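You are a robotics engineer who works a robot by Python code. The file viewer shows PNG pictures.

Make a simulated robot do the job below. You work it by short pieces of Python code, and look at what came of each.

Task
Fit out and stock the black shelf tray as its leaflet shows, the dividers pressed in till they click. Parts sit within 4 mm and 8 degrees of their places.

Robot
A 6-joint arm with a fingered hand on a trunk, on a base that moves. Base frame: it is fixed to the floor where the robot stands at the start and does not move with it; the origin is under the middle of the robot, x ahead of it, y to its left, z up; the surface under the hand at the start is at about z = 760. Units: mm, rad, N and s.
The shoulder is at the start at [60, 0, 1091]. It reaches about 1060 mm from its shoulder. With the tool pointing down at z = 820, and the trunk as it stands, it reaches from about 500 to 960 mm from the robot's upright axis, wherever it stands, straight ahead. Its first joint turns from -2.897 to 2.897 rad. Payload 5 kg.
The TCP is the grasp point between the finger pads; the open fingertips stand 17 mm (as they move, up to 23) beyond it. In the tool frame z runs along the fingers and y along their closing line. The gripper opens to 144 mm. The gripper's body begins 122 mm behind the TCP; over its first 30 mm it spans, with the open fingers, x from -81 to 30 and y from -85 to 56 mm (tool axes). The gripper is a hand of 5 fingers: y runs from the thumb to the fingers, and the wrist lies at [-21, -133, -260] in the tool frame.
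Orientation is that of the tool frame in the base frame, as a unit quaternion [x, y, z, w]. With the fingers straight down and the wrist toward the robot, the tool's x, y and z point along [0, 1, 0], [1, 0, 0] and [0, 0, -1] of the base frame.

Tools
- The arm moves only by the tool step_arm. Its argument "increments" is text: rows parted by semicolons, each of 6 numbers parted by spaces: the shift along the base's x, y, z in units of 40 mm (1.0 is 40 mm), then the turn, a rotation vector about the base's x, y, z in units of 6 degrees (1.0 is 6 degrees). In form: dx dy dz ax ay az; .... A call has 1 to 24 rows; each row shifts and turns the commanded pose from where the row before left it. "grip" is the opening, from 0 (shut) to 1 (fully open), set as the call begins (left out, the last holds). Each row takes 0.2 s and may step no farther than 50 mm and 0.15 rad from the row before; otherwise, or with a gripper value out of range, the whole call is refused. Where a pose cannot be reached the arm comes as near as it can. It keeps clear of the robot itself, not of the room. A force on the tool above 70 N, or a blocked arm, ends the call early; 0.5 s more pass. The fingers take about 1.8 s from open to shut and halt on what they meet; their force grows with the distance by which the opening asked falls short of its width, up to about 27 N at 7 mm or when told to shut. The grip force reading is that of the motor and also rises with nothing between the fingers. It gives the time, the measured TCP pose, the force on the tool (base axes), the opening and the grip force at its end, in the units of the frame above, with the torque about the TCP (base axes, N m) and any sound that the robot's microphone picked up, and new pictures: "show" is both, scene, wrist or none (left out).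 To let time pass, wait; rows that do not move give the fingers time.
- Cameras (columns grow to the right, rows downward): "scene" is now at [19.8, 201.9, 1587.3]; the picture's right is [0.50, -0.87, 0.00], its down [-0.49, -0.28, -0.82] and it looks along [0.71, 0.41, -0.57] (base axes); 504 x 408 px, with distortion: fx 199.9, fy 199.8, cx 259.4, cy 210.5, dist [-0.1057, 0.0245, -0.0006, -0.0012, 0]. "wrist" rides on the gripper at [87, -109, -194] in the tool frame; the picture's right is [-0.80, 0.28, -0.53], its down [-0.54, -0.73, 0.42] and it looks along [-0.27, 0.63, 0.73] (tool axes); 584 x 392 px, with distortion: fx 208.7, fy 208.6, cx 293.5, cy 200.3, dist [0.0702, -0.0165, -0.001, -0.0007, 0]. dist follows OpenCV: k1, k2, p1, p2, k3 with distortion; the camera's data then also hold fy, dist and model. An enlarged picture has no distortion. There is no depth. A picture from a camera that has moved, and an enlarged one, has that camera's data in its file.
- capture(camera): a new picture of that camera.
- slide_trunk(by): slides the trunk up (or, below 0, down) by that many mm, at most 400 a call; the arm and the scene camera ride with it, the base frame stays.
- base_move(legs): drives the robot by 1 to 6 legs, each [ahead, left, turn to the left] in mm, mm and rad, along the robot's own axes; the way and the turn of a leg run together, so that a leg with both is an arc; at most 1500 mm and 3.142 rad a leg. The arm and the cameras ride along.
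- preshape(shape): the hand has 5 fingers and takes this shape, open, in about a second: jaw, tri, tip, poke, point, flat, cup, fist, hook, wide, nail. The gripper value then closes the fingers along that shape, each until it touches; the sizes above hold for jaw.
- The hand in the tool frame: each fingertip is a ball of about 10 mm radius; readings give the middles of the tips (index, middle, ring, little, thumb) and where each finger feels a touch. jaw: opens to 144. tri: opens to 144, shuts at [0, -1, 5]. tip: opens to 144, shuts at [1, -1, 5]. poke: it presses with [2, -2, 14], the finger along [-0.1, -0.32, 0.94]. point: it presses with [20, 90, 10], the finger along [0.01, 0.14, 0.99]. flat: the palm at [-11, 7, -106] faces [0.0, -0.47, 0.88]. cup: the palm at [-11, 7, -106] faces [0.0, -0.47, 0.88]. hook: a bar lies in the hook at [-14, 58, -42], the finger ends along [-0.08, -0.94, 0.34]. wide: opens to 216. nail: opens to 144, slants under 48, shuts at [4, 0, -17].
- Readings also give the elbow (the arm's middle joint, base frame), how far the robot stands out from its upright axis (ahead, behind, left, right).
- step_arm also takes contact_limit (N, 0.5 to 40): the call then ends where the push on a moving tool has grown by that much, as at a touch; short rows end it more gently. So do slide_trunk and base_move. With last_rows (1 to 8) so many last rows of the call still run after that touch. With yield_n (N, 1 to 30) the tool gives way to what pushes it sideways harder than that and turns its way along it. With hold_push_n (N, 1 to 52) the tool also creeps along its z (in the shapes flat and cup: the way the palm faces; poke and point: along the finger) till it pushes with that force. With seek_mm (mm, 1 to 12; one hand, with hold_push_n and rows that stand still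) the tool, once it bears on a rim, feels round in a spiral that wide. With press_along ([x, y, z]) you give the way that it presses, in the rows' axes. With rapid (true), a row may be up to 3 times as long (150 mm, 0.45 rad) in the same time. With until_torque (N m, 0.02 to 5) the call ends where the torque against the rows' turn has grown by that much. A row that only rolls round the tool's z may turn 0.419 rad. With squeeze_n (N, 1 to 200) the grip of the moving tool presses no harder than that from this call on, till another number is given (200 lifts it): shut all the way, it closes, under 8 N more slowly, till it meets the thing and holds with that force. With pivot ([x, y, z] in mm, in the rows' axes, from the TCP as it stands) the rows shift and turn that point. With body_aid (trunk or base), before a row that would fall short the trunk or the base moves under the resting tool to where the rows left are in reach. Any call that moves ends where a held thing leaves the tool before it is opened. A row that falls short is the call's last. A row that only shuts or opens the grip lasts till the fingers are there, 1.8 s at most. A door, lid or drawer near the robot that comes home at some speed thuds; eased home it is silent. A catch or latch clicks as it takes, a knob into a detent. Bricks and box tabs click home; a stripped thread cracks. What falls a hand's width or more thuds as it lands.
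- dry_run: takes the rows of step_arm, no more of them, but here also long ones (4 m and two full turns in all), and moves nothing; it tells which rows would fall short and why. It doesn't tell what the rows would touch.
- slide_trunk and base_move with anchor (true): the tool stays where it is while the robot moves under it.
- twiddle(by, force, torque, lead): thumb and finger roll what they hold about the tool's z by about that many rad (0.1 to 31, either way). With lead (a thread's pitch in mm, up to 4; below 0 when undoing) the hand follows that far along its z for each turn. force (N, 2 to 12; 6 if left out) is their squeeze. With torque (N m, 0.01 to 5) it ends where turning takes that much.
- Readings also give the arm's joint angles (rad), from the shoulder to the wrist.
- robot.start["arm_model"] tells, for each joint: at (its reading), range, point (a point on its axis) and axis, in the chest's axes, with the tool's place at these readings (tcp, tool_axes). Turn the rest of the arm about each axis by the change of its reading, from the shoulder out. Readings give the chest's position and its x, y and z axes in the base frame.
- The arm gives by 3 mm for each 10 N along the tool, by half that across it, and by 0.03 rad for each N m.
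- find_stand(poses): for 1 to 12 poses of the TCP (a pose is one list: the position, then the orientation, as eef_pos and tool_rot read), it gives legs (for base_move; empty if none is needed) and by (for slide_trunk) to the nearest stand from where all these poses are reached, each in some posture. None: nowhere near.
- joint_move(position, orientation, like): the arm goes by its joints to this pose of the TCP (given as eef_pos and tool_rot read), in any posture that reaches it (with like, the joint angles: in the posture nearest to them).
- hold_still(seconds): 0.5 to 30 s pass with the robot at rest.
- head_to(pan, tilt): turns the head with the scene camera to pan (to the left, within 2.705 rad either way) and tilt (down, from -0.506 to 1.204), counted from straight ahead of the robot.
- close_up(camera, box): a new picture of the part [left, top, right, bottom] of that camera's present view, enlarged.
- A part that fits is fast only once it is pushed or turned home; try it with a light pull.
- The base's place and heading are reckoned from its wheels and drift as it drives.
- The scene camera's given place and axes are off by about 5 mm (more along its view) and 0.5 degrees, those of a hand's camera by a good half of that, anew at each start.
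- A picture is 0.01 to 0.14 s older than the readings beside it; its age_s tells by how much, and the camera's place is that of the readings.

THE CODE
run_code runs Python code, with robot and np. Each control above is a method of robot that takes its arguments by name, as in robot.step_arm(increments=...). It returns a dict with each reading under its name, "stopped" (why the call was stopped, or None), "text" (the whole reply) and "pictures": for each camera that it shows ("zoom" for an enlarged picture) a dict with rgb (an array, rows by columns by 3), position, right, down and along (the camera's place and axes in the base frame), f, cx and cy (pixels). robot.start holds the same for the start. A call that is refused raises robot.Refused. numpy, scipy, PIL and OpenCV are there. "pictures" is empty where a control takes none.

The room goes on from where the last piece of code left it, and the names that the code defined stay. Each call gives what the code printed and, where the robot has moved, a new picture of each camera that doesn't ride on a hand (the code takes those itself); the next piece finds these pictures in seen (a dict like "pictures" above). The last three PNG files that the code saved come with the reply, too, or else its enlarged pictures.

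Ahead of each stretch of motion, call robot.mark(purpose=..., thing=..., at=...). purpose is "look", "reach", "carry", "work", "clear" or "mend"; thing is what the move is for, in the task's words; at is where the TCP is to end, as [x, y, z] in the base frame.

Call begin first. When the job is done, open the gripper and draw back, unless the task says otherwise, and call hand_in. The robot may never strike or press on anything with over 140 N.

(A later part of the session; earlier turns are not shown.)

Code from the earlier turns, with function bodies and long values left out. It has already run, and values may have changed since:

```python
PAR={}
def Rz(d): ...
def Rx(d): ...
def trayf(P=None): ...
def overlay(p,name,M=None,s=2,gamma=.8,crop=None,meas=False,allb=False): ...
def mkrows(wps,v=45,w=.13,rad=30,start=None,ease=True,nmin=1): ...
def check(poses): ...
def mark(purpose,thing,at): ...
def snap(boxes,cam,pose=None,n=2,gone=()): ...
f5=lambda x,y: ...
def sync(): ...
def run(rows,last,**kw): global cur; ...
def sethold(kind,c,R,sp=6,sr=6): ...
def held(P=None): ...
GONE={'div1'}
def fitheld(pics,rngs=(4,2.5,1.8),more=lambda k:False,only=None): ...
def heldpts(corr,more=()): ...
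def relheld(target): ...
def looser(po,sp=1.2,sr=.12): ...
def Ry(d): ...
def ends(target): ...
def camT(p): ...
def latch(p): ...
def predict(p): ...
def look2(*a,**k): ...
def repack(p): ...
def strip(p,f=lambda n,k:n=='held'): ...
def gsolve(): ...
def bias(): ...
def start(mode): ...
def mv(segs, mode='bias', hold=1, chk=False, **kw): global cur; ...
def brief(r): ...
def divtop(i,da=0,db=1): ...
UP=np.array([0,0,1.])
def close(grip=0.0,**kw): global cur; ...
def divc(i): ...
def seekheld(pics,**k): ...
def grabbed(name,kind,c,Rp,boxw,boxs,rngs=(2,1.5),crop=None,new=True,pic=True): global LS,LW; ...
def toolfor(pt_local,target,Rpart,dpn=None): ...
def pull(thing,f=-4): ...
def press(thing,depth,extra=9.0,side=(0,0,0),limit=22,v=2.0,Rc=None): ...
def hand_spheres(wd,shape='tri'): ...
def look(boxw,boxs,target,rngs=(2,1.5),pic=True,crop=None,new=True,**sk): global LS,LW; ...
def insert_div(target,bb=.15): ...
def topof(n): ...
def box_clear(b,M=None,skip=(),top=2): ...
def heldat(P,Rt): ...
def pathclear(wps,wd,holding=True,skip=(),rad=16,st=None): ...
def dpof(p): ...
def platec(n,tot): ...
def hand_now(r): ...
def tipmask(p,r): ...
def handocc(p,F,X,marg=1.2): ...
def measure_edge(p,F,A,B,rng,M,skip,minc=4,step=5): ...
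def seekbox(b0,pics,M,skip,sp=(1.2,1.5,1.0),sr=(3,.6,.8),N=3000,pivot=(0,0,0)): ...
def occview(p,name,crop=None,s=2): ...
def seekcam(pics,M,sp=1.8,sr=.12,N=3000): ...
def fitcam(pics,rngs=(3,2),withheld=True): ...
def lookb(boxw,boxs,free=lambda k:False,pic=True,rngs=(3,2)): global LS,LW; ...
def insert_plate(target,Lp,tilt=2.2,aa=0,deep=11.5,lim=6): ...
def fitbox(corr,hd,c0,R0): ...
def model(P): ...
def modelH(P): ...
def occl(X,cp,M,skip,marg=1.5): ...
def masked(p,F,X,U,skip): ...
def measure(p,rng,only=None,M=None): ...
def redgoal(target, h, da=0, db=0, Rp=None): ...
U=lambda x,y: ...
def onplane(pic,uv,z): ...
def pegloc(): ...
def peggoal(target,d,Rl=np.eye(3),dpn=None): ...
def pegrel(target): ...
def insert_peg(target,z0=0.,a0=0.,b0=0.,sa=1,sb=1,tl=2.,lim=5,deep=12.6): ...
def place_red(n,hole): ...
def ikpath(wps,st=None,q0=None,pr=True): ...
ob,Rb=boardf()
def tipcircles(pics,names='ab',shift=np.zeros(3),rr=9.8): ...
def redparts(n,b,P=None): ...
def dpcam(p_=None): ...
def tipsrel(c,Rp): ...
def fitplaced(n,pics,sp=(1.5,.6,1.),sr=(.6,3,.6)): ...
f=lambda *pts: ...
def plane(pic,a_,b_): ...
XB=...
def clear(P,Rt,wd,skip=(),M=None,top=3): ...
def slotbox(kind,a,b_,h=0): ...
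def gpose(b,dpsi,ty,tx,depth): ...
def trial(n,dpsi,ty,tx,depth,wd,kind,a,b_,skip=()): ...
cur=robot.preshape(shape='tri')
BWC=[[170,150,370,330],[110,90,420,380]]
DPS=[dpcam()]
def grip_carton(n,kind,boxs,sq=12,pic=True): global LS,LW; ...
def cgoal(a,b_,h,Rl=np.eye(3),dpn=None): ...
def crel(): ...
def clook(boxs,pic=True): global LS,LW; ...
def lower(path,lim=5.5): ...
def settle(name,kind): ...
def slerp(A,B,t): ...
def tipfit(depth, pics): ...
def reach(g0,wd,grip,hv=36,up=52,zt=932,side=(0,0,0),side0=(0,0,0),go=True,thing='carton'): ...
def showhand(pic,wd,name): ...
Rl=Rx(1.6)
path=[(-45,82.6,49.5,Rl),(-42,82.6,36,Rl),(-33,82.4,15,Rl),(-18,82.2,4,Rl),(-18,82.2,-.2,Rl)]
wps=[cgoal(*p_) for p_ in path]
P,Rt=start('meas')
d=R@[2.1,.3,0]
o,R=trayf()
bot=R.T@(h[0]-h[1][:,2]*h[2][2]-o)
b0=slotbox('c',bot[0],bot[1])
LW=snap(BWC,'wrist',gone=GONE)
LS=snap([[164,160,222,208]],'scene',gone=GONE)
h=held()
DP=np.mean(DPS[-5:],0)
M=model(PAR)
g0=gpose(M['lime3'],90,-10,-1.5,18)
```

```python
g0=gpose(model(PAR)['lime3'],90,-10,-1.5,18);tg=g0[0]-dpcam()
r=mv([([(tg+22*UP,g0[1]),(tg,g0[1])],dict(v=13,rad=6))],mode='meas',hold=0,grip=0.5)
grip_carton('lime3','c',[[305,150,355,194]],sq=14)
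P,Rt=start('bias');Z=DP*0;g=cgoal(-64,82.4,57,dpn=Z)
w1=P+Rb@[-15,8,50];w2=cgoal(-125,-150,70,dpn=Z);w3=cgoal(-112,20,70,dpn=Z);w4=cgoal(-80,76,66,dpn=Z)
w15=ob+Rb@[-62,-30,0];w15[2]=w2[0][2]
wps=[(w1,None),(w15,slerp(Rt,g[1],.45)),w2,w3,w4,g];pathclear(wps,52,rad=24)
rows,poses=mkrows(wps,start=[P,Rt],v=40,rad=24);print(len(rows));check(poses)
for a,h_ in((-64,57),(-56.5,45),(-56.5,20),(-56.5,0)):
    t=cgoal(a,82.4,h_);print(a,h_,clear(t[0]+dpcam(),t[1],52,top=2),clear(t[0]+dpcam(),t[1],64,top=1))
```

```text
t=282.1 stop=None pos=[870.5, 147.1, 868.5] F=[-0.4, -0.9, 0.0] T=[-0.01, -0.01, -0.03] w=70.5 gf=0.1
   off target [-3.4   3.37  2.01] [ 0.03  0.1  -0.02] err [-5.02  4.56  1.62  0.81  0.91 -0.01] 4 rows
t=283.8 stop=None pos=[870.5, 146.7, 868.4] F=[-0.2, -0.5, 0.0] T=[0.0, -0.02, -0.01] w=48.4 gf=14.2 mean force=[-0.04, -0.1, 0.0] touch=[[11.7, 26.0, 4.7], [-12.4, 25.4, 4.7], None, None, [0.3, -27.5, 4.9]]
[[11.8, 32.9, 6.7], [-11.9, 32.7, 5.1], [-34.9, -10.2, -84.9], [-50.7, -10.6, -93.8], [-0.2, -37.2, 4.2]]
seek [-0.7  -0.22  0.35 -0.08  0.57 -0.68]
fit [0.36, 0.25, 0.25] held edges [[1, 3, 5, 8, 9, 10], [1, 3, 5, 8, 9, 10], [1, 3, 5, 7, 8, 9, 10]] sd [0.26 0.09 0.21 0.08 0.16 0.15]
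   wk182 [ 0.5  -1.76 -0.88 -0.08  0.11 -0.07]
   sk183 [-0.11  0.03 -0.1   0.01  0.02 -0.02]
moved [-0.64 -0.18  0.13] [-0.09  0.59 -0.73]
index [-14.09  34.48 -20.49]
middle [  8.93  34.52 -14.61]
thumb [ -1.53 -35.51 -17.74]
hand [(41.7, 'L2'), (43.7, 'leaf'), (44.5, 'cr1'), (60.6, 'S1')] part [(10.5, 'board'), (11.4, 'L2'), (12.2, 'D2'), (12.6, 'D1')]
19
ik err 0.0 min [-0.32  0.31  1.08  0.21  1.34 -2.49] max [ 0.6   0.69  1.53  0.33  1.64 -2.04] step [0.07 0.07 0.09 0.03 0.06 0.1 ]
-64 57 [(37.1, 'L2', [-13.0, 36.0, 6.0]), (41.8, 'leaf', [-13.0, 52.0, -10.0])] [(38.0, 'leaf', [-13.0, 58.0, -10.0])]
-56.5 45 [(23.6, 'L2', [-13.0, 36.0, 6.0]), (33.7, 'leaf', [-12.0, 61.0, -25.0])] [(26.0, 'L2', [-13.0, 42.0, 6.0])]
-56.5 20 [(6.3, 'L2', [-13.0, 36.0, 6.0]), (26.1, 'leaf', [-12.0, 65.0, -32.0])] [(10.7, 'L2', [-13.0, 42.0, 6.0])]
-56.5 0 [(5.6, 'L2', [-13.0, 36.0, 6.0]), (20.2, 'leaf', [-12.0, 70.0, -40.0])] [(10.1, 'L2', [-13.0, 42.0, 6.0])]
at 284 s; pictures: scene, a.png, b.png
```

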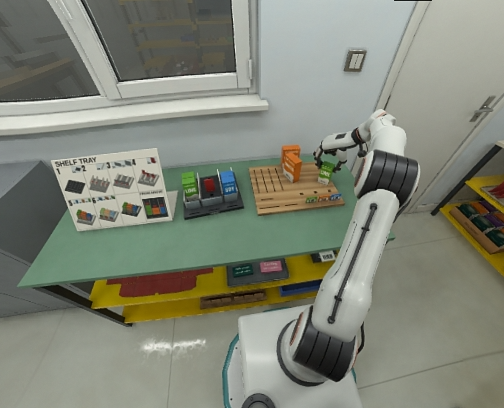

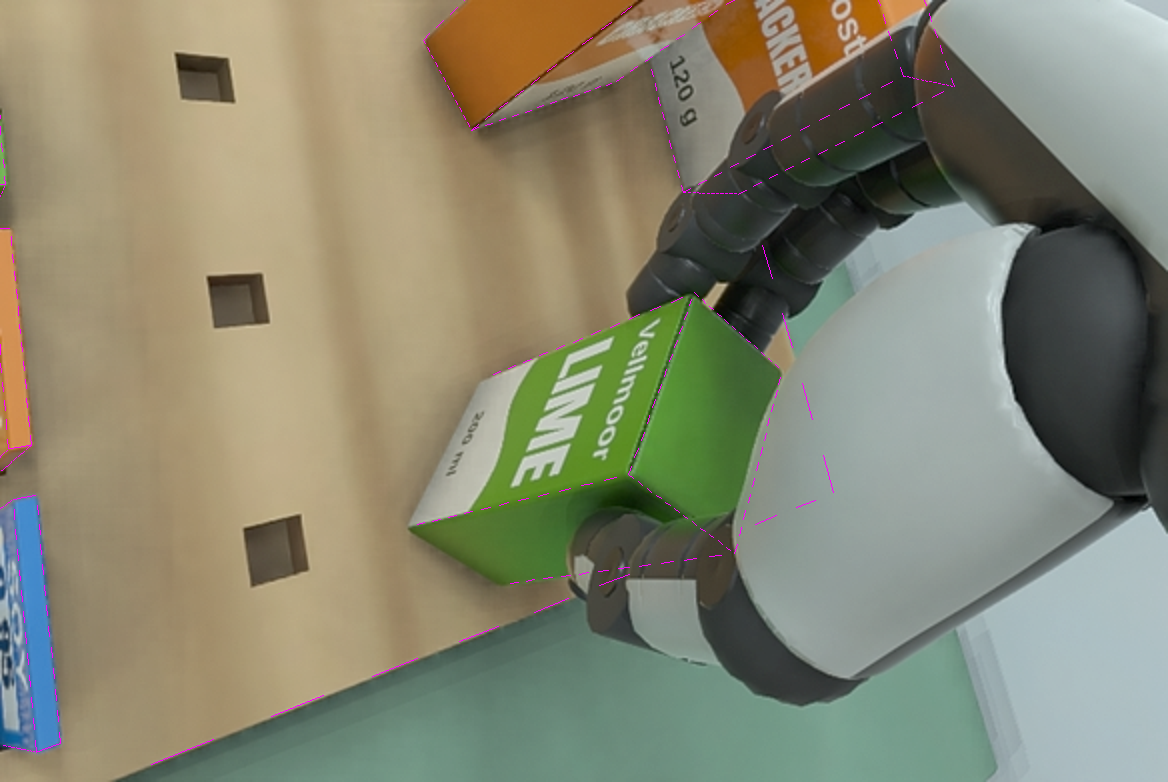

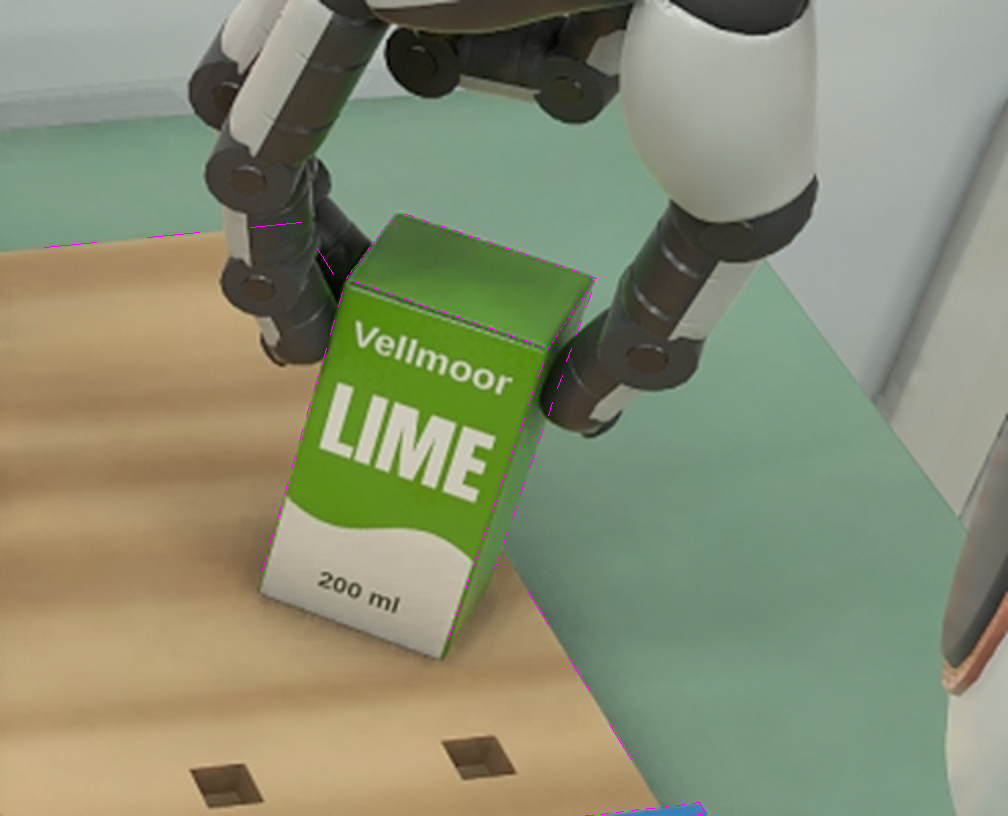

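```python
g=cgoal(-64,82.4,59,dpn=Z);wps[-1]=g
mark('carry','third lime carton to the left lane',cgoal(-56.5,82.4,0,dpn=Z)[0])
r=mv([(wps,dict(v=40,rad=24))],chk=True)
clook([[164,160,222,208],[160,150,256,228]])
```

```text
ik err 0.0 min [-0.32  0.31  1.08  0.21  1.35 -2.49] max [ 0.6   0.69  1.53  0.33  1.64 -2.04] step [0.07 0.07 0.09 0.03 0.06 0.1 ]
t=288.9 stop=None pos=[625.8, 725.5, 927.9] F=[0.4, -0.1, -1.5] T=[0.0, 0.02, -0.01] w=48.3 gf=14.2 touch=[[12.5, 24.5, 5.0], [-11.8, 24.9, 4.9], None, None, [0.4, -29.8, 3.6]]
   off target [ 2.14  0.37 -0.26] [ 0.11  0.1  -0.22] err [-1.57  1.97  1.06  0.09  1.03 -0.41] 20 rows
seek [ 0.48  0.12 -0.24  0.37 -0.2   0.26]
fit [0.21, 0.25, 0.42, 0.23] held edges [[0, 1, 3, 4, 5, 8, 9, 10], [0, 1, 3, 4, 5, 8, 9, 10], [0, 1, 3, 4, 5, 7, 8, 9, 10], [0, 1, 3, 4, 5, 7, 8, 9, 10]] sd [0.14 0.12 0.17 0.07 0.07 0.13]
   sk185 [ 0.03 -0.57 -0.12  0.03  0.02  0.02]
   wk184 [-0.4   0.03 -1.2   0.07  0.01  0.03]
carton bottom [-62.35  83.65  59.1 ] top [-62.77  82.88 163.99] rot [ 0.42 -0.23  0.1 ]
   moved in hand [ 0.55  0.18 -0.37] [ 0.22 -0.28  0.1 ]
at 289 s; pictures: scene, a.png, b.png
```

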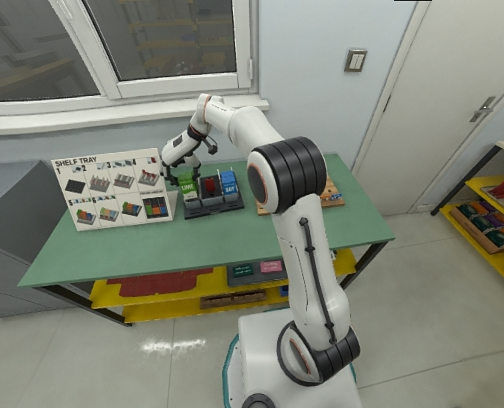

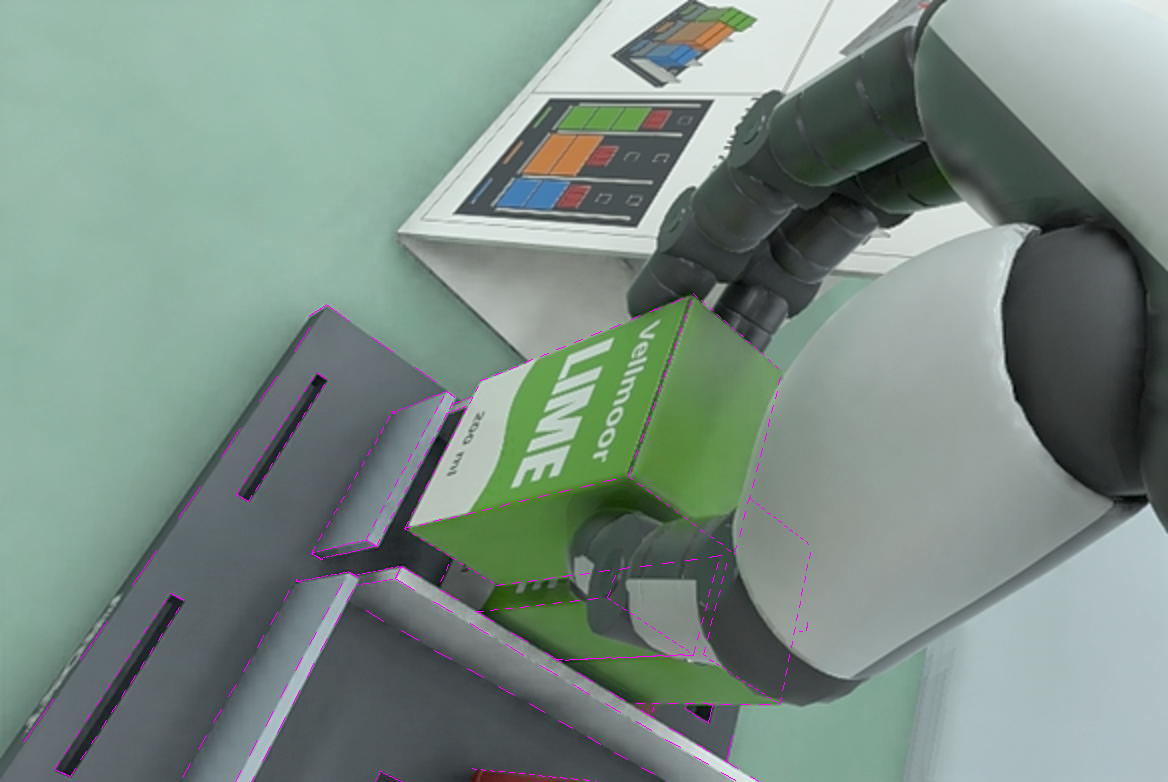

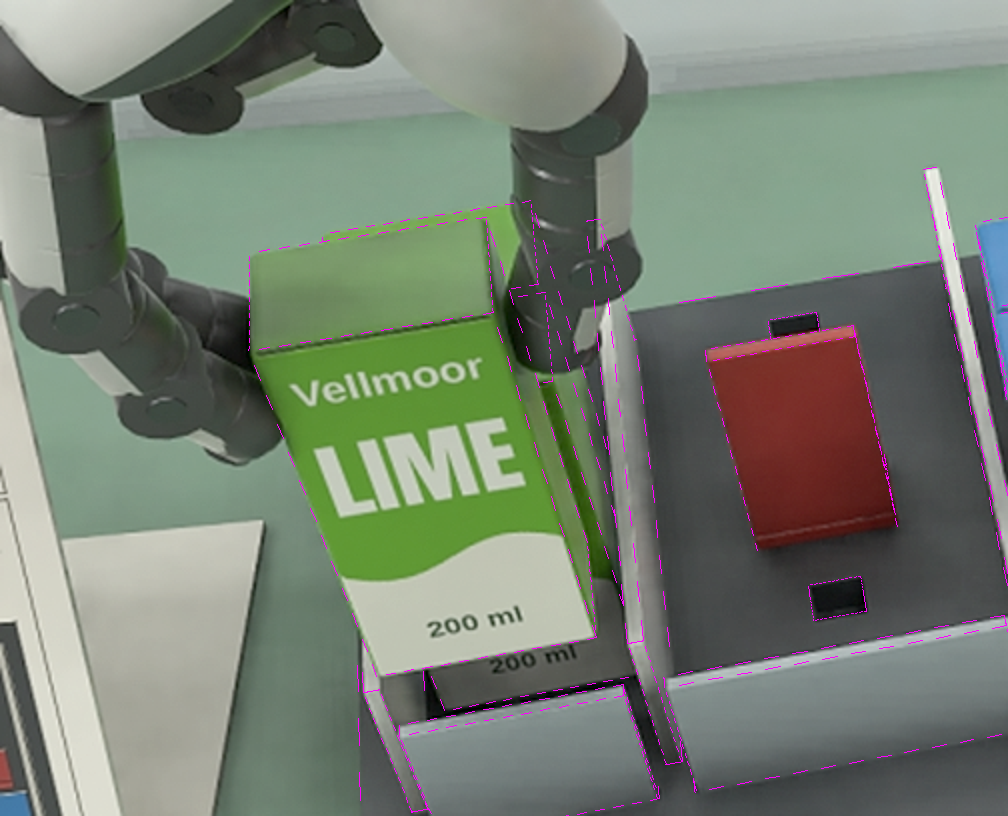

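```python
r=lower([(-56.2,82.6,48),(-56.2,82.6,30),(-56.5,82.6,-.8)])
clook([[164,164,222,212],[160,150,256,228]])
```

```text
t=291.9 stop=None pos=[628.9, 728.1, 868.8] F=[1.1, 0.1, 2.1] T=[0.0, 0.0, -0.02] w=48.3 gf=13.6 touch=[[12.3, 24.4, 4.3], [-11.9, 25.6, 4.5], None, None, [-0.2, -29.6, 4.4]]
   off target [-2.78  0.5   0.77] [ 0.02 -0.14  0.17] err [-4.34  2.47  1.83  0.1   0.89 -0.25] 14 rows
seek [-0.59 -0.42  0.43 -0.05  0.81  0.5 ]
fit [0.18, 0.24, 0.37, 0.18] held edges [[1, 3, 5, 8, 9], [1, 3, 5, 8, 9], [1, 3, 5, 7, 8, 9, 10], [1, 3, 5, 7, 8, 9, 10]] sd [0.15 0.14 0.16 0.13 0.15 0.13]
   wk186 [-0.83  0.55 -0.02  0.04 -0.04  0.13]
   sk187 [ 0.1  -0.03 -0.49 -0.03 -0.    0.03]
carton bottom [-58.83  82.59   0.22] top [-57.44  83.11 105.11] rot [-0.28  0.76  0.3 ]
   moved in hand [-0.7  -0.37  0.47] [-0.09  0.8   0.26]
at 292 s; pictures: scene, a.png, b.png
```

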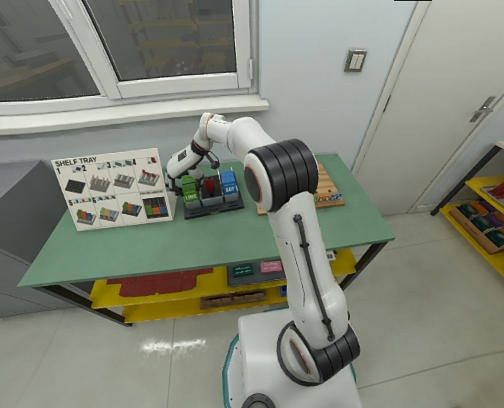

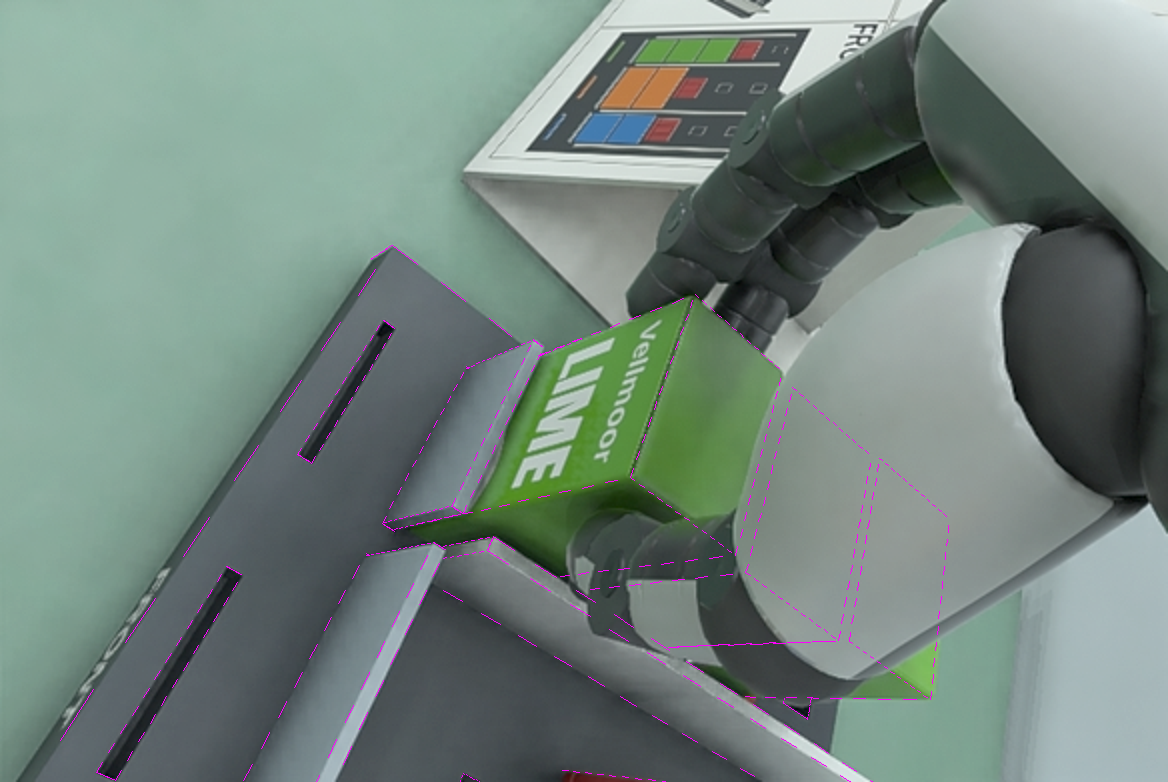

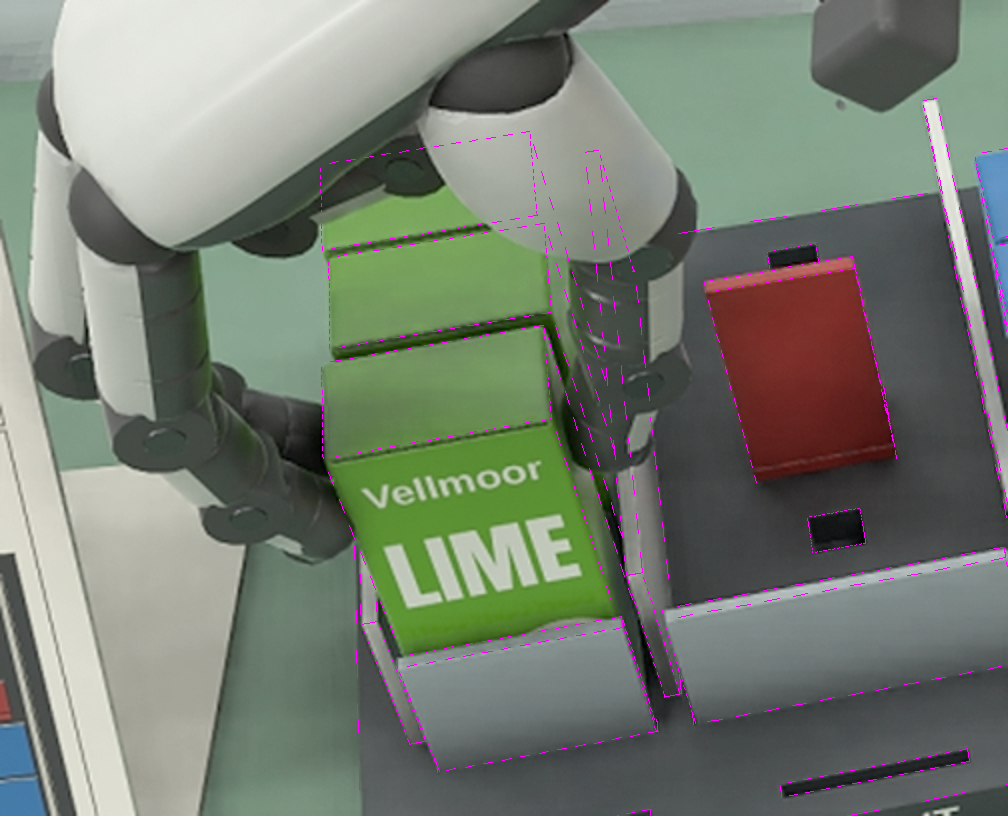

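```python
h=held();sethold('c',h[0]+h[1][:,2]*20-20*UP,R@Rz(.3));settle('L3','c')
mark('clear','third lime carton',np.array(cur['eef_pos'])+45*UP)
close(0.455)
DP=np.mean(DPS[-5:],0);M=model(PAR)
for off in(0,-10,-16,-22):
  for tx in(-2,):
    g0=gpose(M['cr2'],0,0,tx,15);g0=(g0[0]+M['cr2'][1][:,1]*off,g0[1]);print(off,tx,clear(*g0,52,skip=('cr2',)),clear(g0[0]+40*UP,g0[1],66,skip=('cr2',),top=2))
ikpath([(g0[0]+50*UP,g0[1]),g0,(g0[0]+60*UP,g0[1])])
for dpsi,ty in((90,-10),(90,-15)):
    g1=gpose(M['cr1'],dpsi,ty,-1,10);print('cr1',clear(*g1,100,skip=('cr1','cr2')))
    ikpath([g1])
```

```text
L3 [-57.87  82.95] 0.2999999999999986
t=293.8 stop=None pos=[628.6, 728.1, 868.6] F=[0.2, -0.5, 0.7] T=[0.01, 0.0, 0.0] w=65.6 gf=0.0 mean force=[0.06, 0.02, 0.04]
0 -2 [(-3.8, 'cr1', [1.0, -45.0, -15.0]), (39.4, 'sill', [-11.0, 48.0, -108.0]), (43.8, 'wall', [-12.0, 70.0, -40.0])] [(14.5, 'cr1', [0.0, -44.0, 5.0]), (21.8, 'sill', [-11.0, 54.0, -91.0])]
-10 -2 [(5.1, 'cr1', [1.0, -45.0, -15.0]), (39.5, 'sill', [-11.0, 48.0, -108.0]), (43.9, 'wall', [-12.0, 70.0, -40.0])] [(19.1, 'cr1', [0.0, -44.0, 5.0]), (22.0, 'sill', [-11.0, 54.0, -91.0])]
-16 -2 [(10.7, 'cr1', [1.0, -45.0, -15.0]), (39.6, 'sill', [-11.0, 48.0, -108.0]), (44.0, 'wall', [-12.0, 70.0, -40.0])] [(22.0, 'sill', [-11.0, 54.0, -91.0]), (22.8, 'cr1', [0.0, -44.0, 5.0])]
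-22 -2 [(16.2, 'cr1', [1.0, -48.0, -22.0]), (39.7, 'sill', [-11.0, 48.0, -108.0]), (44.1, 'wall', [-12.0, 70.0, -40.0])] [(22.1, 'sill', [-11.0, 54.0, -91.0]), (27.0, 'cr1', [0.0, -44.0, 5.0])]
    [982. 300. 930.] err 0.0 [ 0.28  0.85  0.71 -0.08  1.08 -0.63]
    [982. 300. 880.] err 0.0 [ 0.28  0.84  0.85 -0.01  0.93 -0.62]
    [982. 300. 940.] err 0.0 [ 0.28  0.86  0.68 -0.09  1.11 -0.63]
cr1 [(96.8, 'board', [12.0, 60.0, 6.0]), (114.3, 'sill', [-55.0, 32.0, -118.0]), (122.7, 'wall', [-12.0, 83.0, -40.0])]
    [885. 310. 885.] err 0.0 [ 0.27  0.51  1.36  0.2   0.76 -1.1 ]
cr1 [(95.8, 'board', [12.0, 60.0, 6.0]), (117.9, 'sill', [-55.0, 32.0, -118.0]), (124.1, 'wall', [-12.0, 83.0, -40.0])]
    [885. 310. 885.] err 0.0 [ 0.24  0.48  1.42  0.14  0.66 -1.03]
at 294 s; pictures: scene
```

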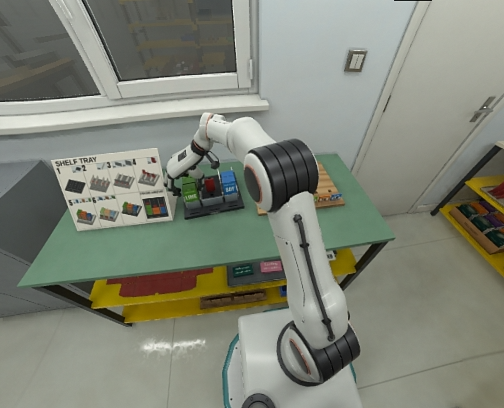

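```python
XB['sill']=(Rb@[1140,37+85+400,0]+1045*UP,Rb,np.array([30,400,22.]),'box')
def gk():
    M=model(PAR);g=gpose(M['cr2'],0,0,-2,15);return g[0]+M['cr2'][1][:,1]*-13,g[1]
g0=gk()
reach(g0,66,None,zt=938,up=56,side0=R@[-14,0,0],side=(-14,14,0),go=False)
r=reach(g0,66,None,zt=938,up=56,side0=R@[-14,0,0],side=(-14,14,0),thing='cracker box')
dp=lookb(BWC,[[268,136,318,180],[244,136,340,216]],free=lambda k:k in('cr2x','cr2y','cr2t','cr1x','cr1y','cr1t'))
print([PAR['cr2'+k] for k in 'xyt'],[PAR['cr1'+k] for k in 'xyt'],dpcam());tipsrel(topof('cr2'),model(PAR)['cr2'][1])
```

```text
hand [(6.2, 'L3'), (14.2, 'L2'), (18.0, 'cr1'), (20.5, 'cr2')] part []
16
ik err 0.0 min [-0.31  0.42  0.78 -0.07  0.93 -2.08] max [ 0.27  0.83  1.41  0.4   1.3  -0.6 ] step [0.06 0.08 0.13 0.1  0.06 0.15]
hand [(6.2, 'L3'), (14.2, 'L2'), (18.0, 'cr1'), (20.5, 'cr2')] part []
ik err 0.0 min [-0.31  0.42  0.78 -0.07  0.93 -2.08] max [ 0.27  0.83  1.41  0.4   1.3  -0.6 ] step [0.06 0.08 0.13 0.1  0.06 0.15]
t=298.2 stop=None pos=[976.7, 308.5, 919.3] F=[0.0, -0.3, 0.2] T=[-0.03, 0.0, -0.01] w=65.7 gf=0.0
   off target [-1.18  0.85 -0.14] [ 0.3   0.57 -0.02] err [-4.5   2.6   1.06  0.95 -0.04 -0.37] 17 rows
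fit [0.36, 0.24, 0.41, 0.19] [ 1.42 -1.47  0.82 -0.08  0.01  0.01] dp [ 1.4  -1.72  0.87]
[np.float64(974.8668984991319), np.float64(321.1508510248954), np.float64(15.99049866583447)] [np.float64(884.2742883806544), np.float64(307.9622030453213), np.float64(-54.401158291387794)] [ 3.39  0.29 -3.65]
index [44.85 -1.3  22.93]
middle [ 43.64 -25.88  20.71]
thumb [-42.95 -13.97  20.28]
at 298 s; pictures: scene, a.png, b.png
```

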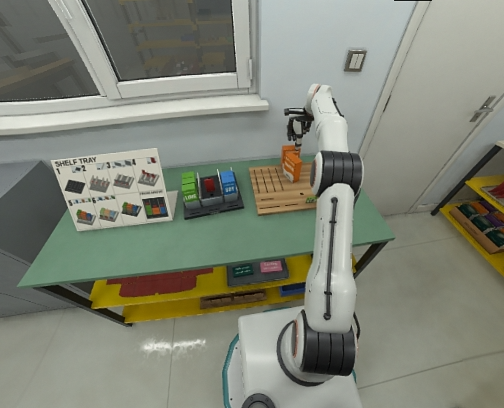

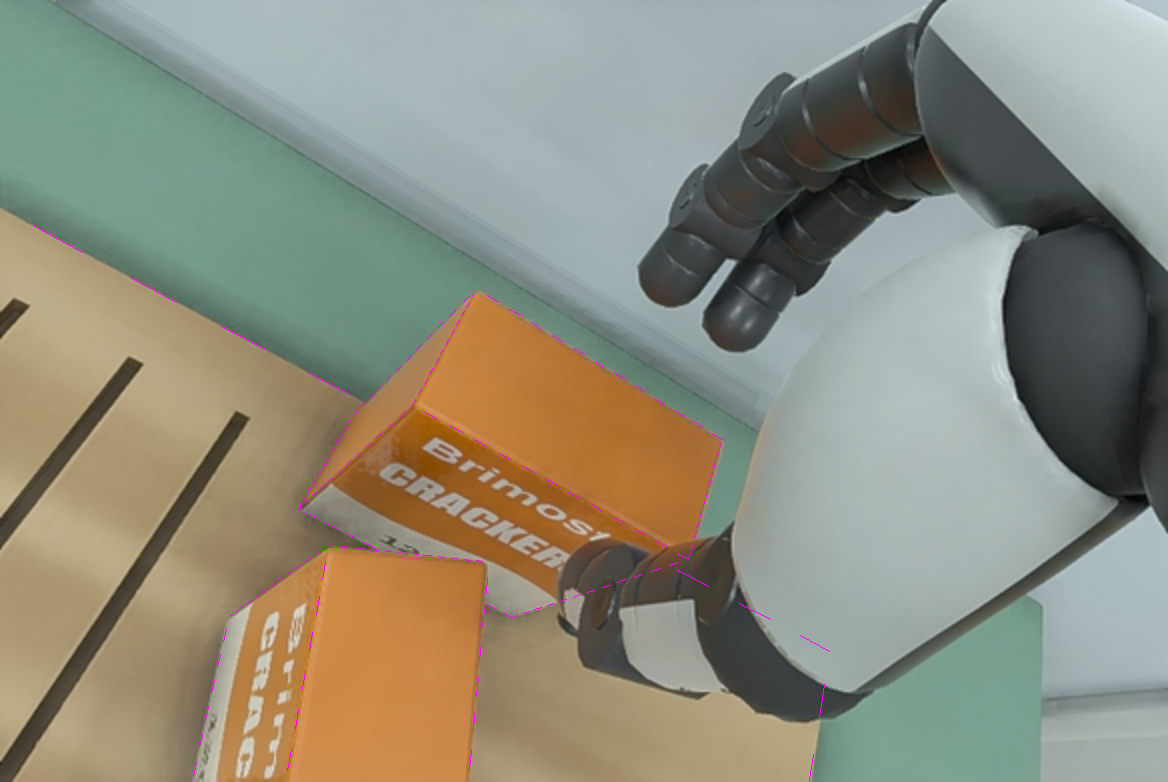

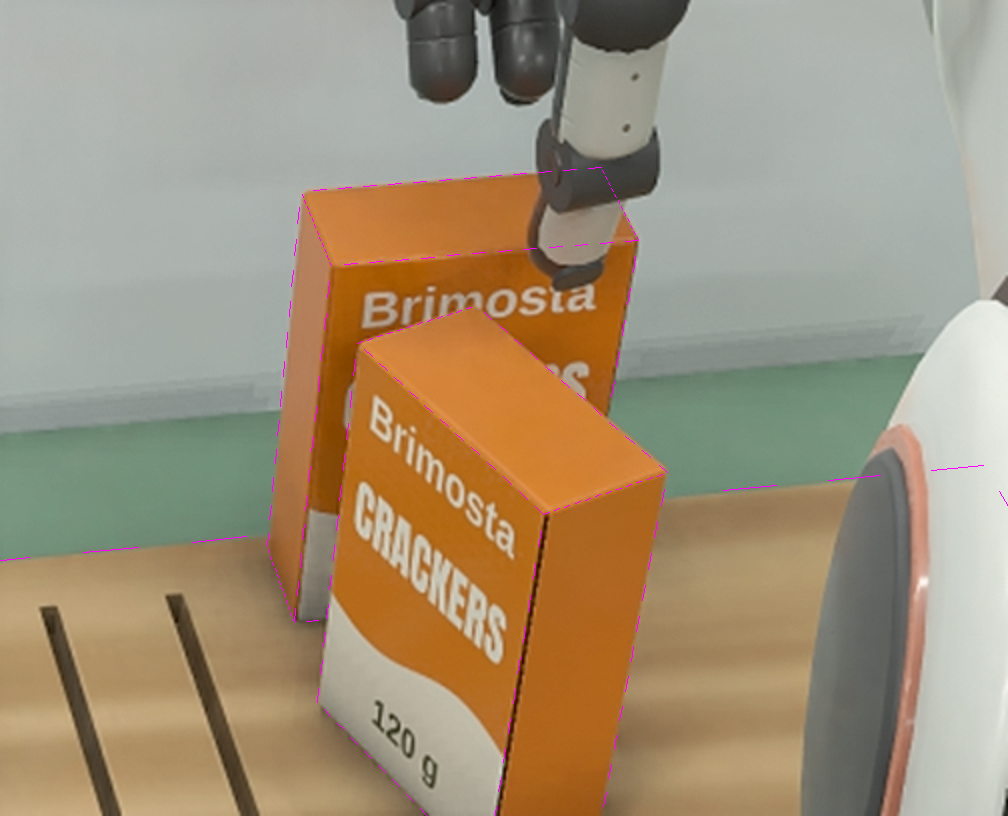

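```python
g0=gk();tg=g0[0]-dpcam()+Rb@[1.2,-1,0]
r=mv([([(tg+22*UP,g0[1])],dict(v=8,ease=False)),([(tg,g0[1])],dict(v=9))],mode='meas',hold=0,grip=0.36)
print(cur.get('touch'))
grip_carton('cr2','k',[[268,140,318,184]],sq=14)
P,Rt=start('bias');g=cgoal(-25,0,58,dpn=Z)
w1=P+Rb@[0,4,28];w2=P+Rb@[0,115,42];w3=cgoal(20,-150,130,dpn=Z);w4=cgoal(-20,-25,132,dpn=Z);w5=cgoal(-25,0,112,dpn=Z)
wps=[(w1,None),(w2,None),w3,w4,w5,g];pathclear(wps,38,rad=18)
rows,poses=mkrows(wps,start=[P,Rt],v=38,rad=18);print(len(rows));check(poses)
```

```text
t=299.7 stop=None pos=[978.1, 308.3, 883.1] F=[0.4, 0.1, -0.6] T=[-0.02, 0.01, 0.0] w=50.5 gf=0.1
   off target [ 0.82  0.32 -0.35] [ 0.34  0.25 -0.04] err [-3.69  2.92  0.71  1.29  0.21 -0.41] 6 rows
None
t=301.0 stop=None pos=[978.2, 308.2, 883.2] F=[0.9, -1.3, -0.3] T=[0.0, -0.03, -0.04] w=33.2 gf=14.0 mean force=[-0.33, 0.0, 0.23] touch=[[11.8, 17.7, 4.8], [-11.1, 17.8, 5.3], None, None, [0.2, -19.8, 4.9]]
[[12.3, 25.9, 6.4], [-12.4, 27.3, 4.8], [-34.8, -10.0, -79.0], [-51.5, -11.8, -88.6], [-0.5, -29.2, 4.4]]
seek [ 1.45 -0.52 -0.09 -0.59 -0.5   0.66]
fit [0.34, 0.25, 0.39] held edges [[3, 5, 7, 8, 9, 11], [3, 5, 7, 8, 9, 11], [1, 3, 5, 7, 8, 9, 11]] sd [0.21 0.1  0.21 0.07 0.17 0.14]
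   wk190 [ 2.74 -0.7   0.88 -0.11 -0.1   0.03]
   sk191 [-0.24 -0.24 -0.02  0.05  0.04 -0.03]
moved [ 1.28 -0.32 -0.1 ] [-0.41 -0.28  0.67]
index [ 26.97  -2.18 -15.68]
middle [ 28.02 -26.92 -14.39]
thumb [-28.32 -14.3  -15.37]
hand [(11.9, 'cr1'), (25.9, 'sill'), (48.5, 'wall'), (57.4, 'S2')] part [(7.5, 'board'), (10.9, 'S1'), (11.2, 'L2'), (11.6, 'S2')]
16
ik err 0.0 min [-0.38  0.3   0.8  -0.48  0.79 -0.6 ] max [ 0.26  0.83  1.51 -0.07  1.01  0.24] step [0.07 0.08 0.09 0.06 0.08 0.09]
at 301 s; pictures: scene, a.png, b.png
```

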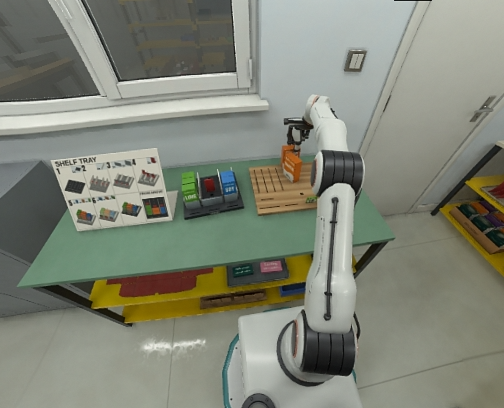

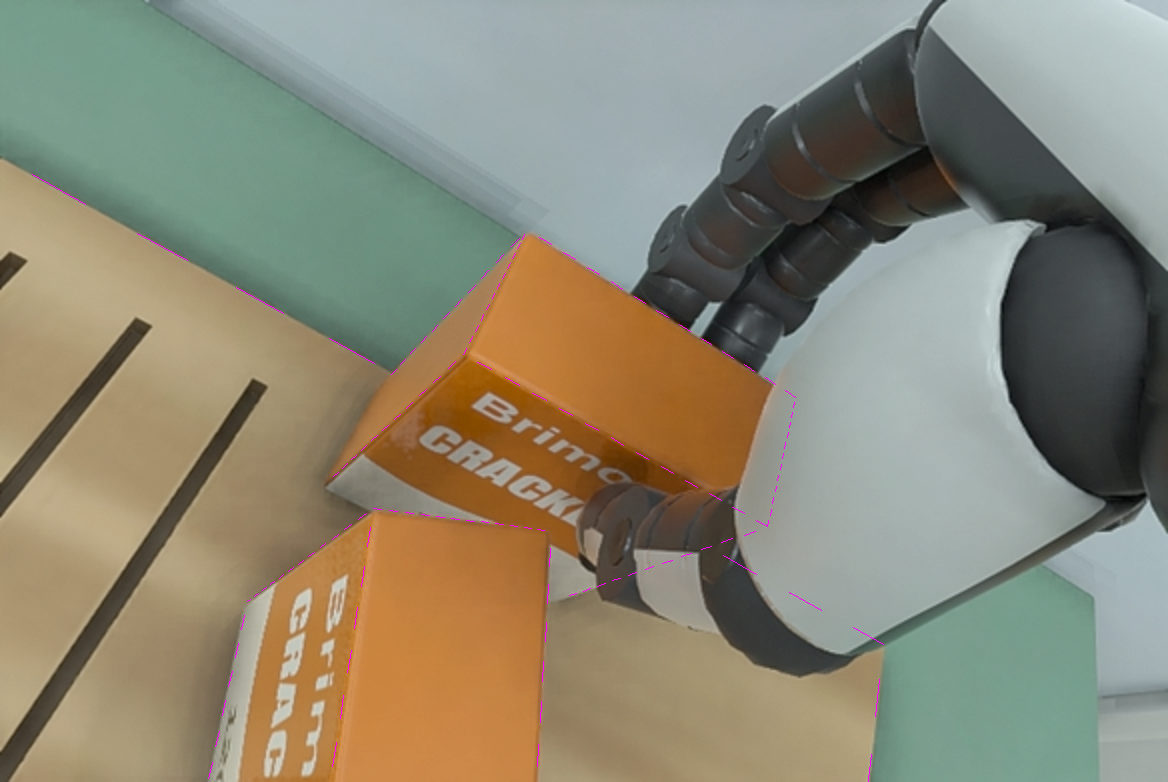

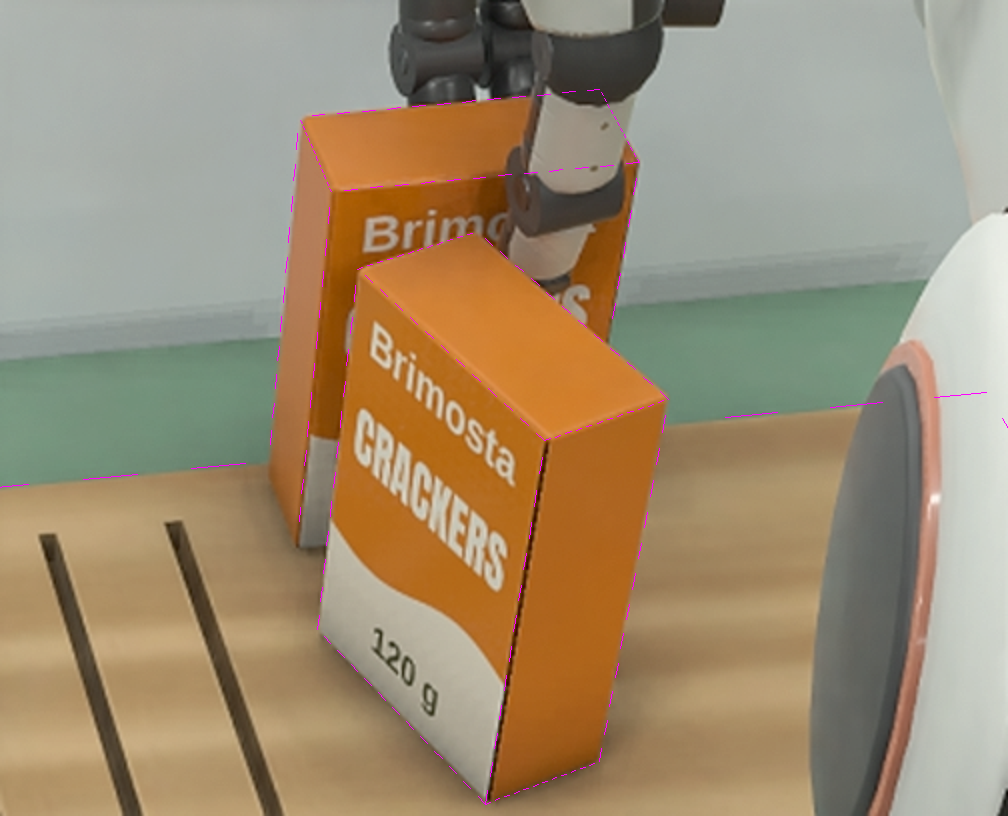

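```python
g=cgoal(-25,0,116,dpn=Z)
w1=P+Rb@[0,0,38];w2=P+Rb@[-3,112,48];w3=cgoal(20,-150,134,dpn=Z);w4=cgoal(-22,-14,134,dpn=Z)
wps=[(w1,None),(w2,None),w3,w4,g];pathclear(wps,38,rad=18)
mark('carry','cracker box to the middle lane',cgoal(-16.5,0,0,dpn=Z)[0])
r=mv([(wps,dict(v=38,rad=18))],chk=True)
clook([[180,140,240,190],[172,140,262,222]])
```

```text
hand [(14.5, 'cr1'), (27.3, 'sill'), (48.5, 'wall'), (106.1, 'board')] part [(7.8, 'board'), (15.8, 'L2'), (17.1, 'S1'), (17.2, 'L3')]
ik err 0.0 min [-0.38  0.3   0.79 -0.48  0.95 -0.61] max [ 0.26  0.84  1.38 -0.07  1.04  0.14] step [0.07 0.08 0.08 0.06 0.03 0.09]
t=305.3 stop=None pos=[703.2, 653.3, 1003.9] F=[0.3, -0.7, -0.9] T=[-0.01, 0.0, 0.01] w=31.5 gf=14.2 touch=[[12.8, 17.8, 6.6], [-13.9, 18.1, 5.1], None, None, [-0.2, -19.2, 4.6]]
   off target [-0.68  0.68  1.29] [ 0.56 -0.54 -0.07] err [-4.05  2.75  2.11  1.12  0.24 -0.27] 16 rows
seek [-1.16  0.06  2.38 -0.97  0.69 -0.46]
fit [0.31, 0.28, 0.25, 0.23] held edges [[2, 3, 4, 7, 8, 9, 11], [2, 3, 4, 5, 7, 8, 9, 11], [0, 1, 3, 4, 5, 7, 8, 9, 10], [0, 1, 3, 4, 5, 7, 8, 9, 10]] sd [0.15 0.08 0.16 0.06 0.08 0.1 ]
   sk193 [-0.13 -0.37 -0.6  -0.    0.    0.02]
   wk192 [ 0.3   1.37 -0.75 -0.03 -0.11  0.07]
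carton bottom [-23.38   1.9  118.98] top [-23.38   2.5  237.78] rot [-0.29 -0.   -0.09]
   moved in hand [-1.01  0.23  2.07] [-0.76  0.69 -0.16]
at 305 s; pictures: scene, a.png, b.png
```

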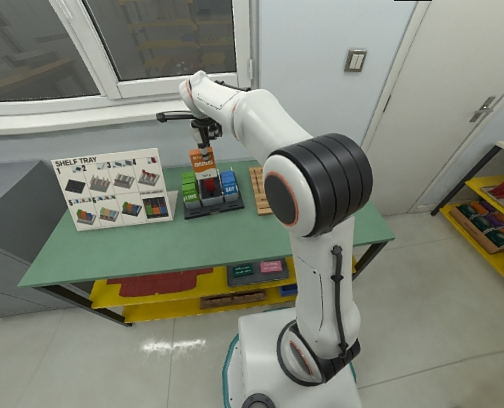

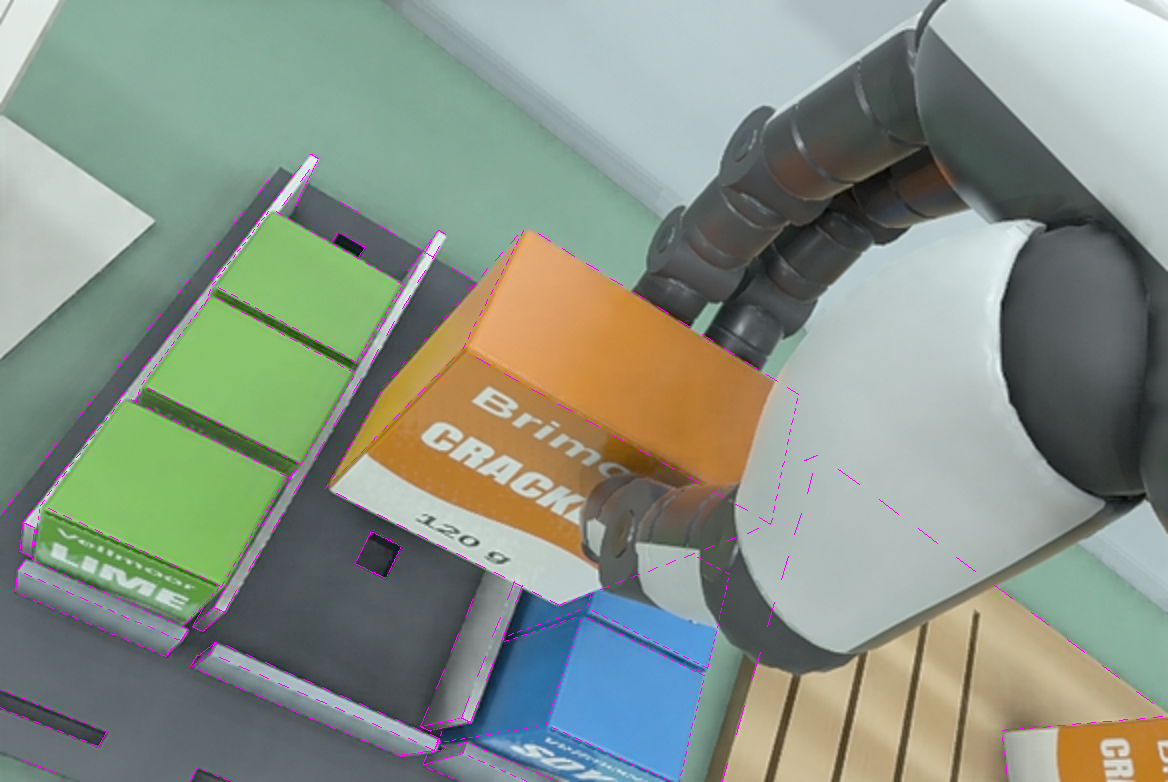

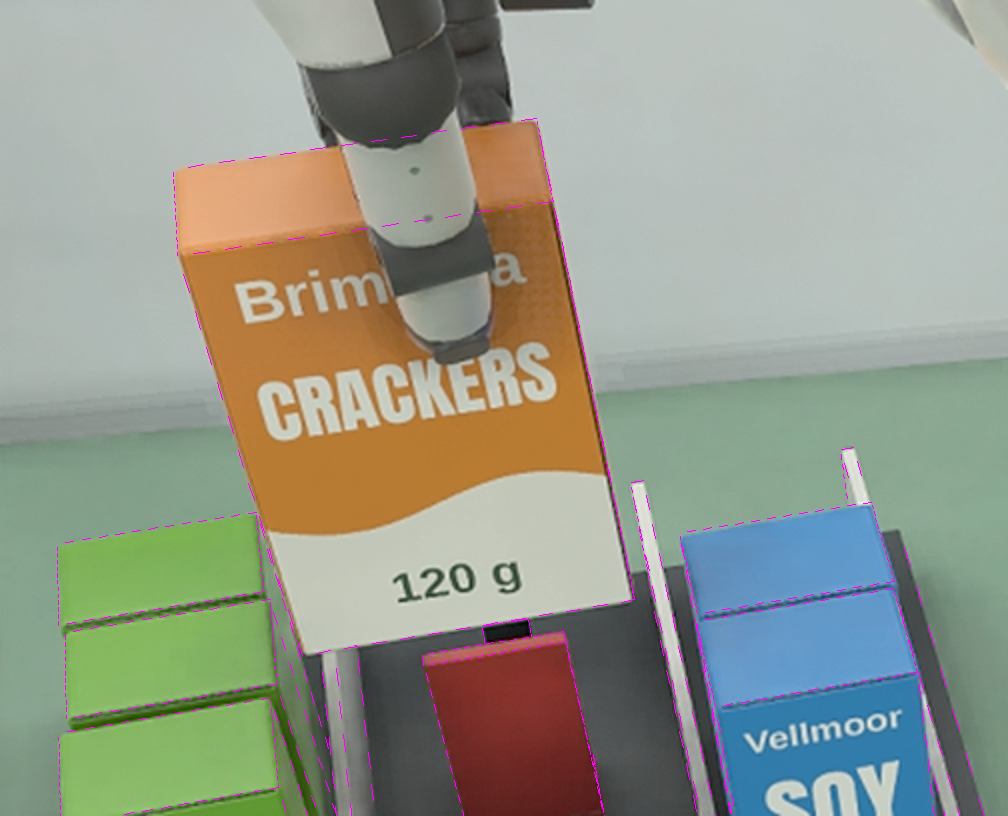

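```python
t0=cgoal(-22,0,58);P,Rt=start('meas')
wps=[cgoal(*p_) for p_ in [(-21,0,48),(-15.8,0,14),(-15.8,0,-.5)]]
r=mv([([t0],dict(v=16))],mode='meas',hold=0)
clook([[184,154,244,204]],pic=False)
r=lower([(-21,0,49),(-15.8,0,14),(-15.8,0,-.3)])
clook([[184,160,244,210],[172,150,262,226]])
```

```text
t=306.8 stop=None pos=[704.7, 651.7, 941.2] F=[0.2, -0.3, -1.7] T=[-0.02, 0.0, -0.01] w=30.4 gf=14.8 touch=[[11.8, 17.6, 5.3], [-13.4, 18.2, 5.4], None, None, [-0.3, -19.3, 5.5]]
   off target [-0.76  0.12 -1.64] [-0.21 -0.02 -0.02] err [-4.81  2.87  0.47  0.91  0.22 -0.29] 6 rows
seek [ 0.09 -1.28 -0.73 -1.01  0.26 -0.48]
fit [0.39, 0.27, 0.4] held edges [[2, 3, 4, 5, 7, 8, 9, 11], [2, 3, 4, 5, 7, 8, 9, 11], [0, 1, 3, 4, 5, 7, 8, 9, 10]] sd [0.14 0.07 0.17 0.06 0.08 0.12]
   sk195 [-0.37 -0.5  -0.16  0.01  0.02  0.01]
   wk194 [ 0.48  1.47 -1.71 -0.13 -0.14  0.13]
carton bottom [-22.14  -3.26  56.67] top [-21.47  -0.96 175.46] rot [-1.11  0.32 -0.31]
   moved in hand [ 0.25 -1.12 -1.02] [-0.67  0.31 -0.22]
t=309.6 stop=None pos=[710.2, 655.2, 884.7] F=[-0.2, -0.5, 1.3] T=[0.01, -0.02, 0.0] w=30.1 gf=13.8 touch=[[11.2, 18.1, 5.5], [-12.8, 17.9, 5.6], None, None, [0.5, -20.8, 4.9]]
   off target [0.6  0.2  0.73] [0.06 0.   0.32] err [-4.21  3.07  1.2   0.97  0.24  0.02] 13 rows
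seek [ 0.07 -0.06 -0.12 -0.3  -0.26 -0.6 ]
fit [0.36, 0.28, 0.37, 0.3] held edges [[3, 4, 5, 7, 8, 9, 11], [3, 4, 5, 7, 8, 9, 11], [1, 3, 4, 5, 7, 8, 9], [1, 3, 4, 5, 7, 8, 9]] sd [0.12 0.07 0.16 0.07 0.07 0.11]
   sk197 [ 0.06  0.05 -0.42 -0.03  0.01  0.02]
   wk196 [ 0.1   2.01 -0.43 -0.16 -0.21  0.09]
carton bottom [-14.32   0.19   0.89] top [-15.02  -0.46 119.69] rot [ 0.31 -0.34 -0.24]
   moved in hand [-0.13  0.18  0.07] [ 0.16 -0.32 -0.44]
at 310 s; pictures: scene, a.png, b.png
```

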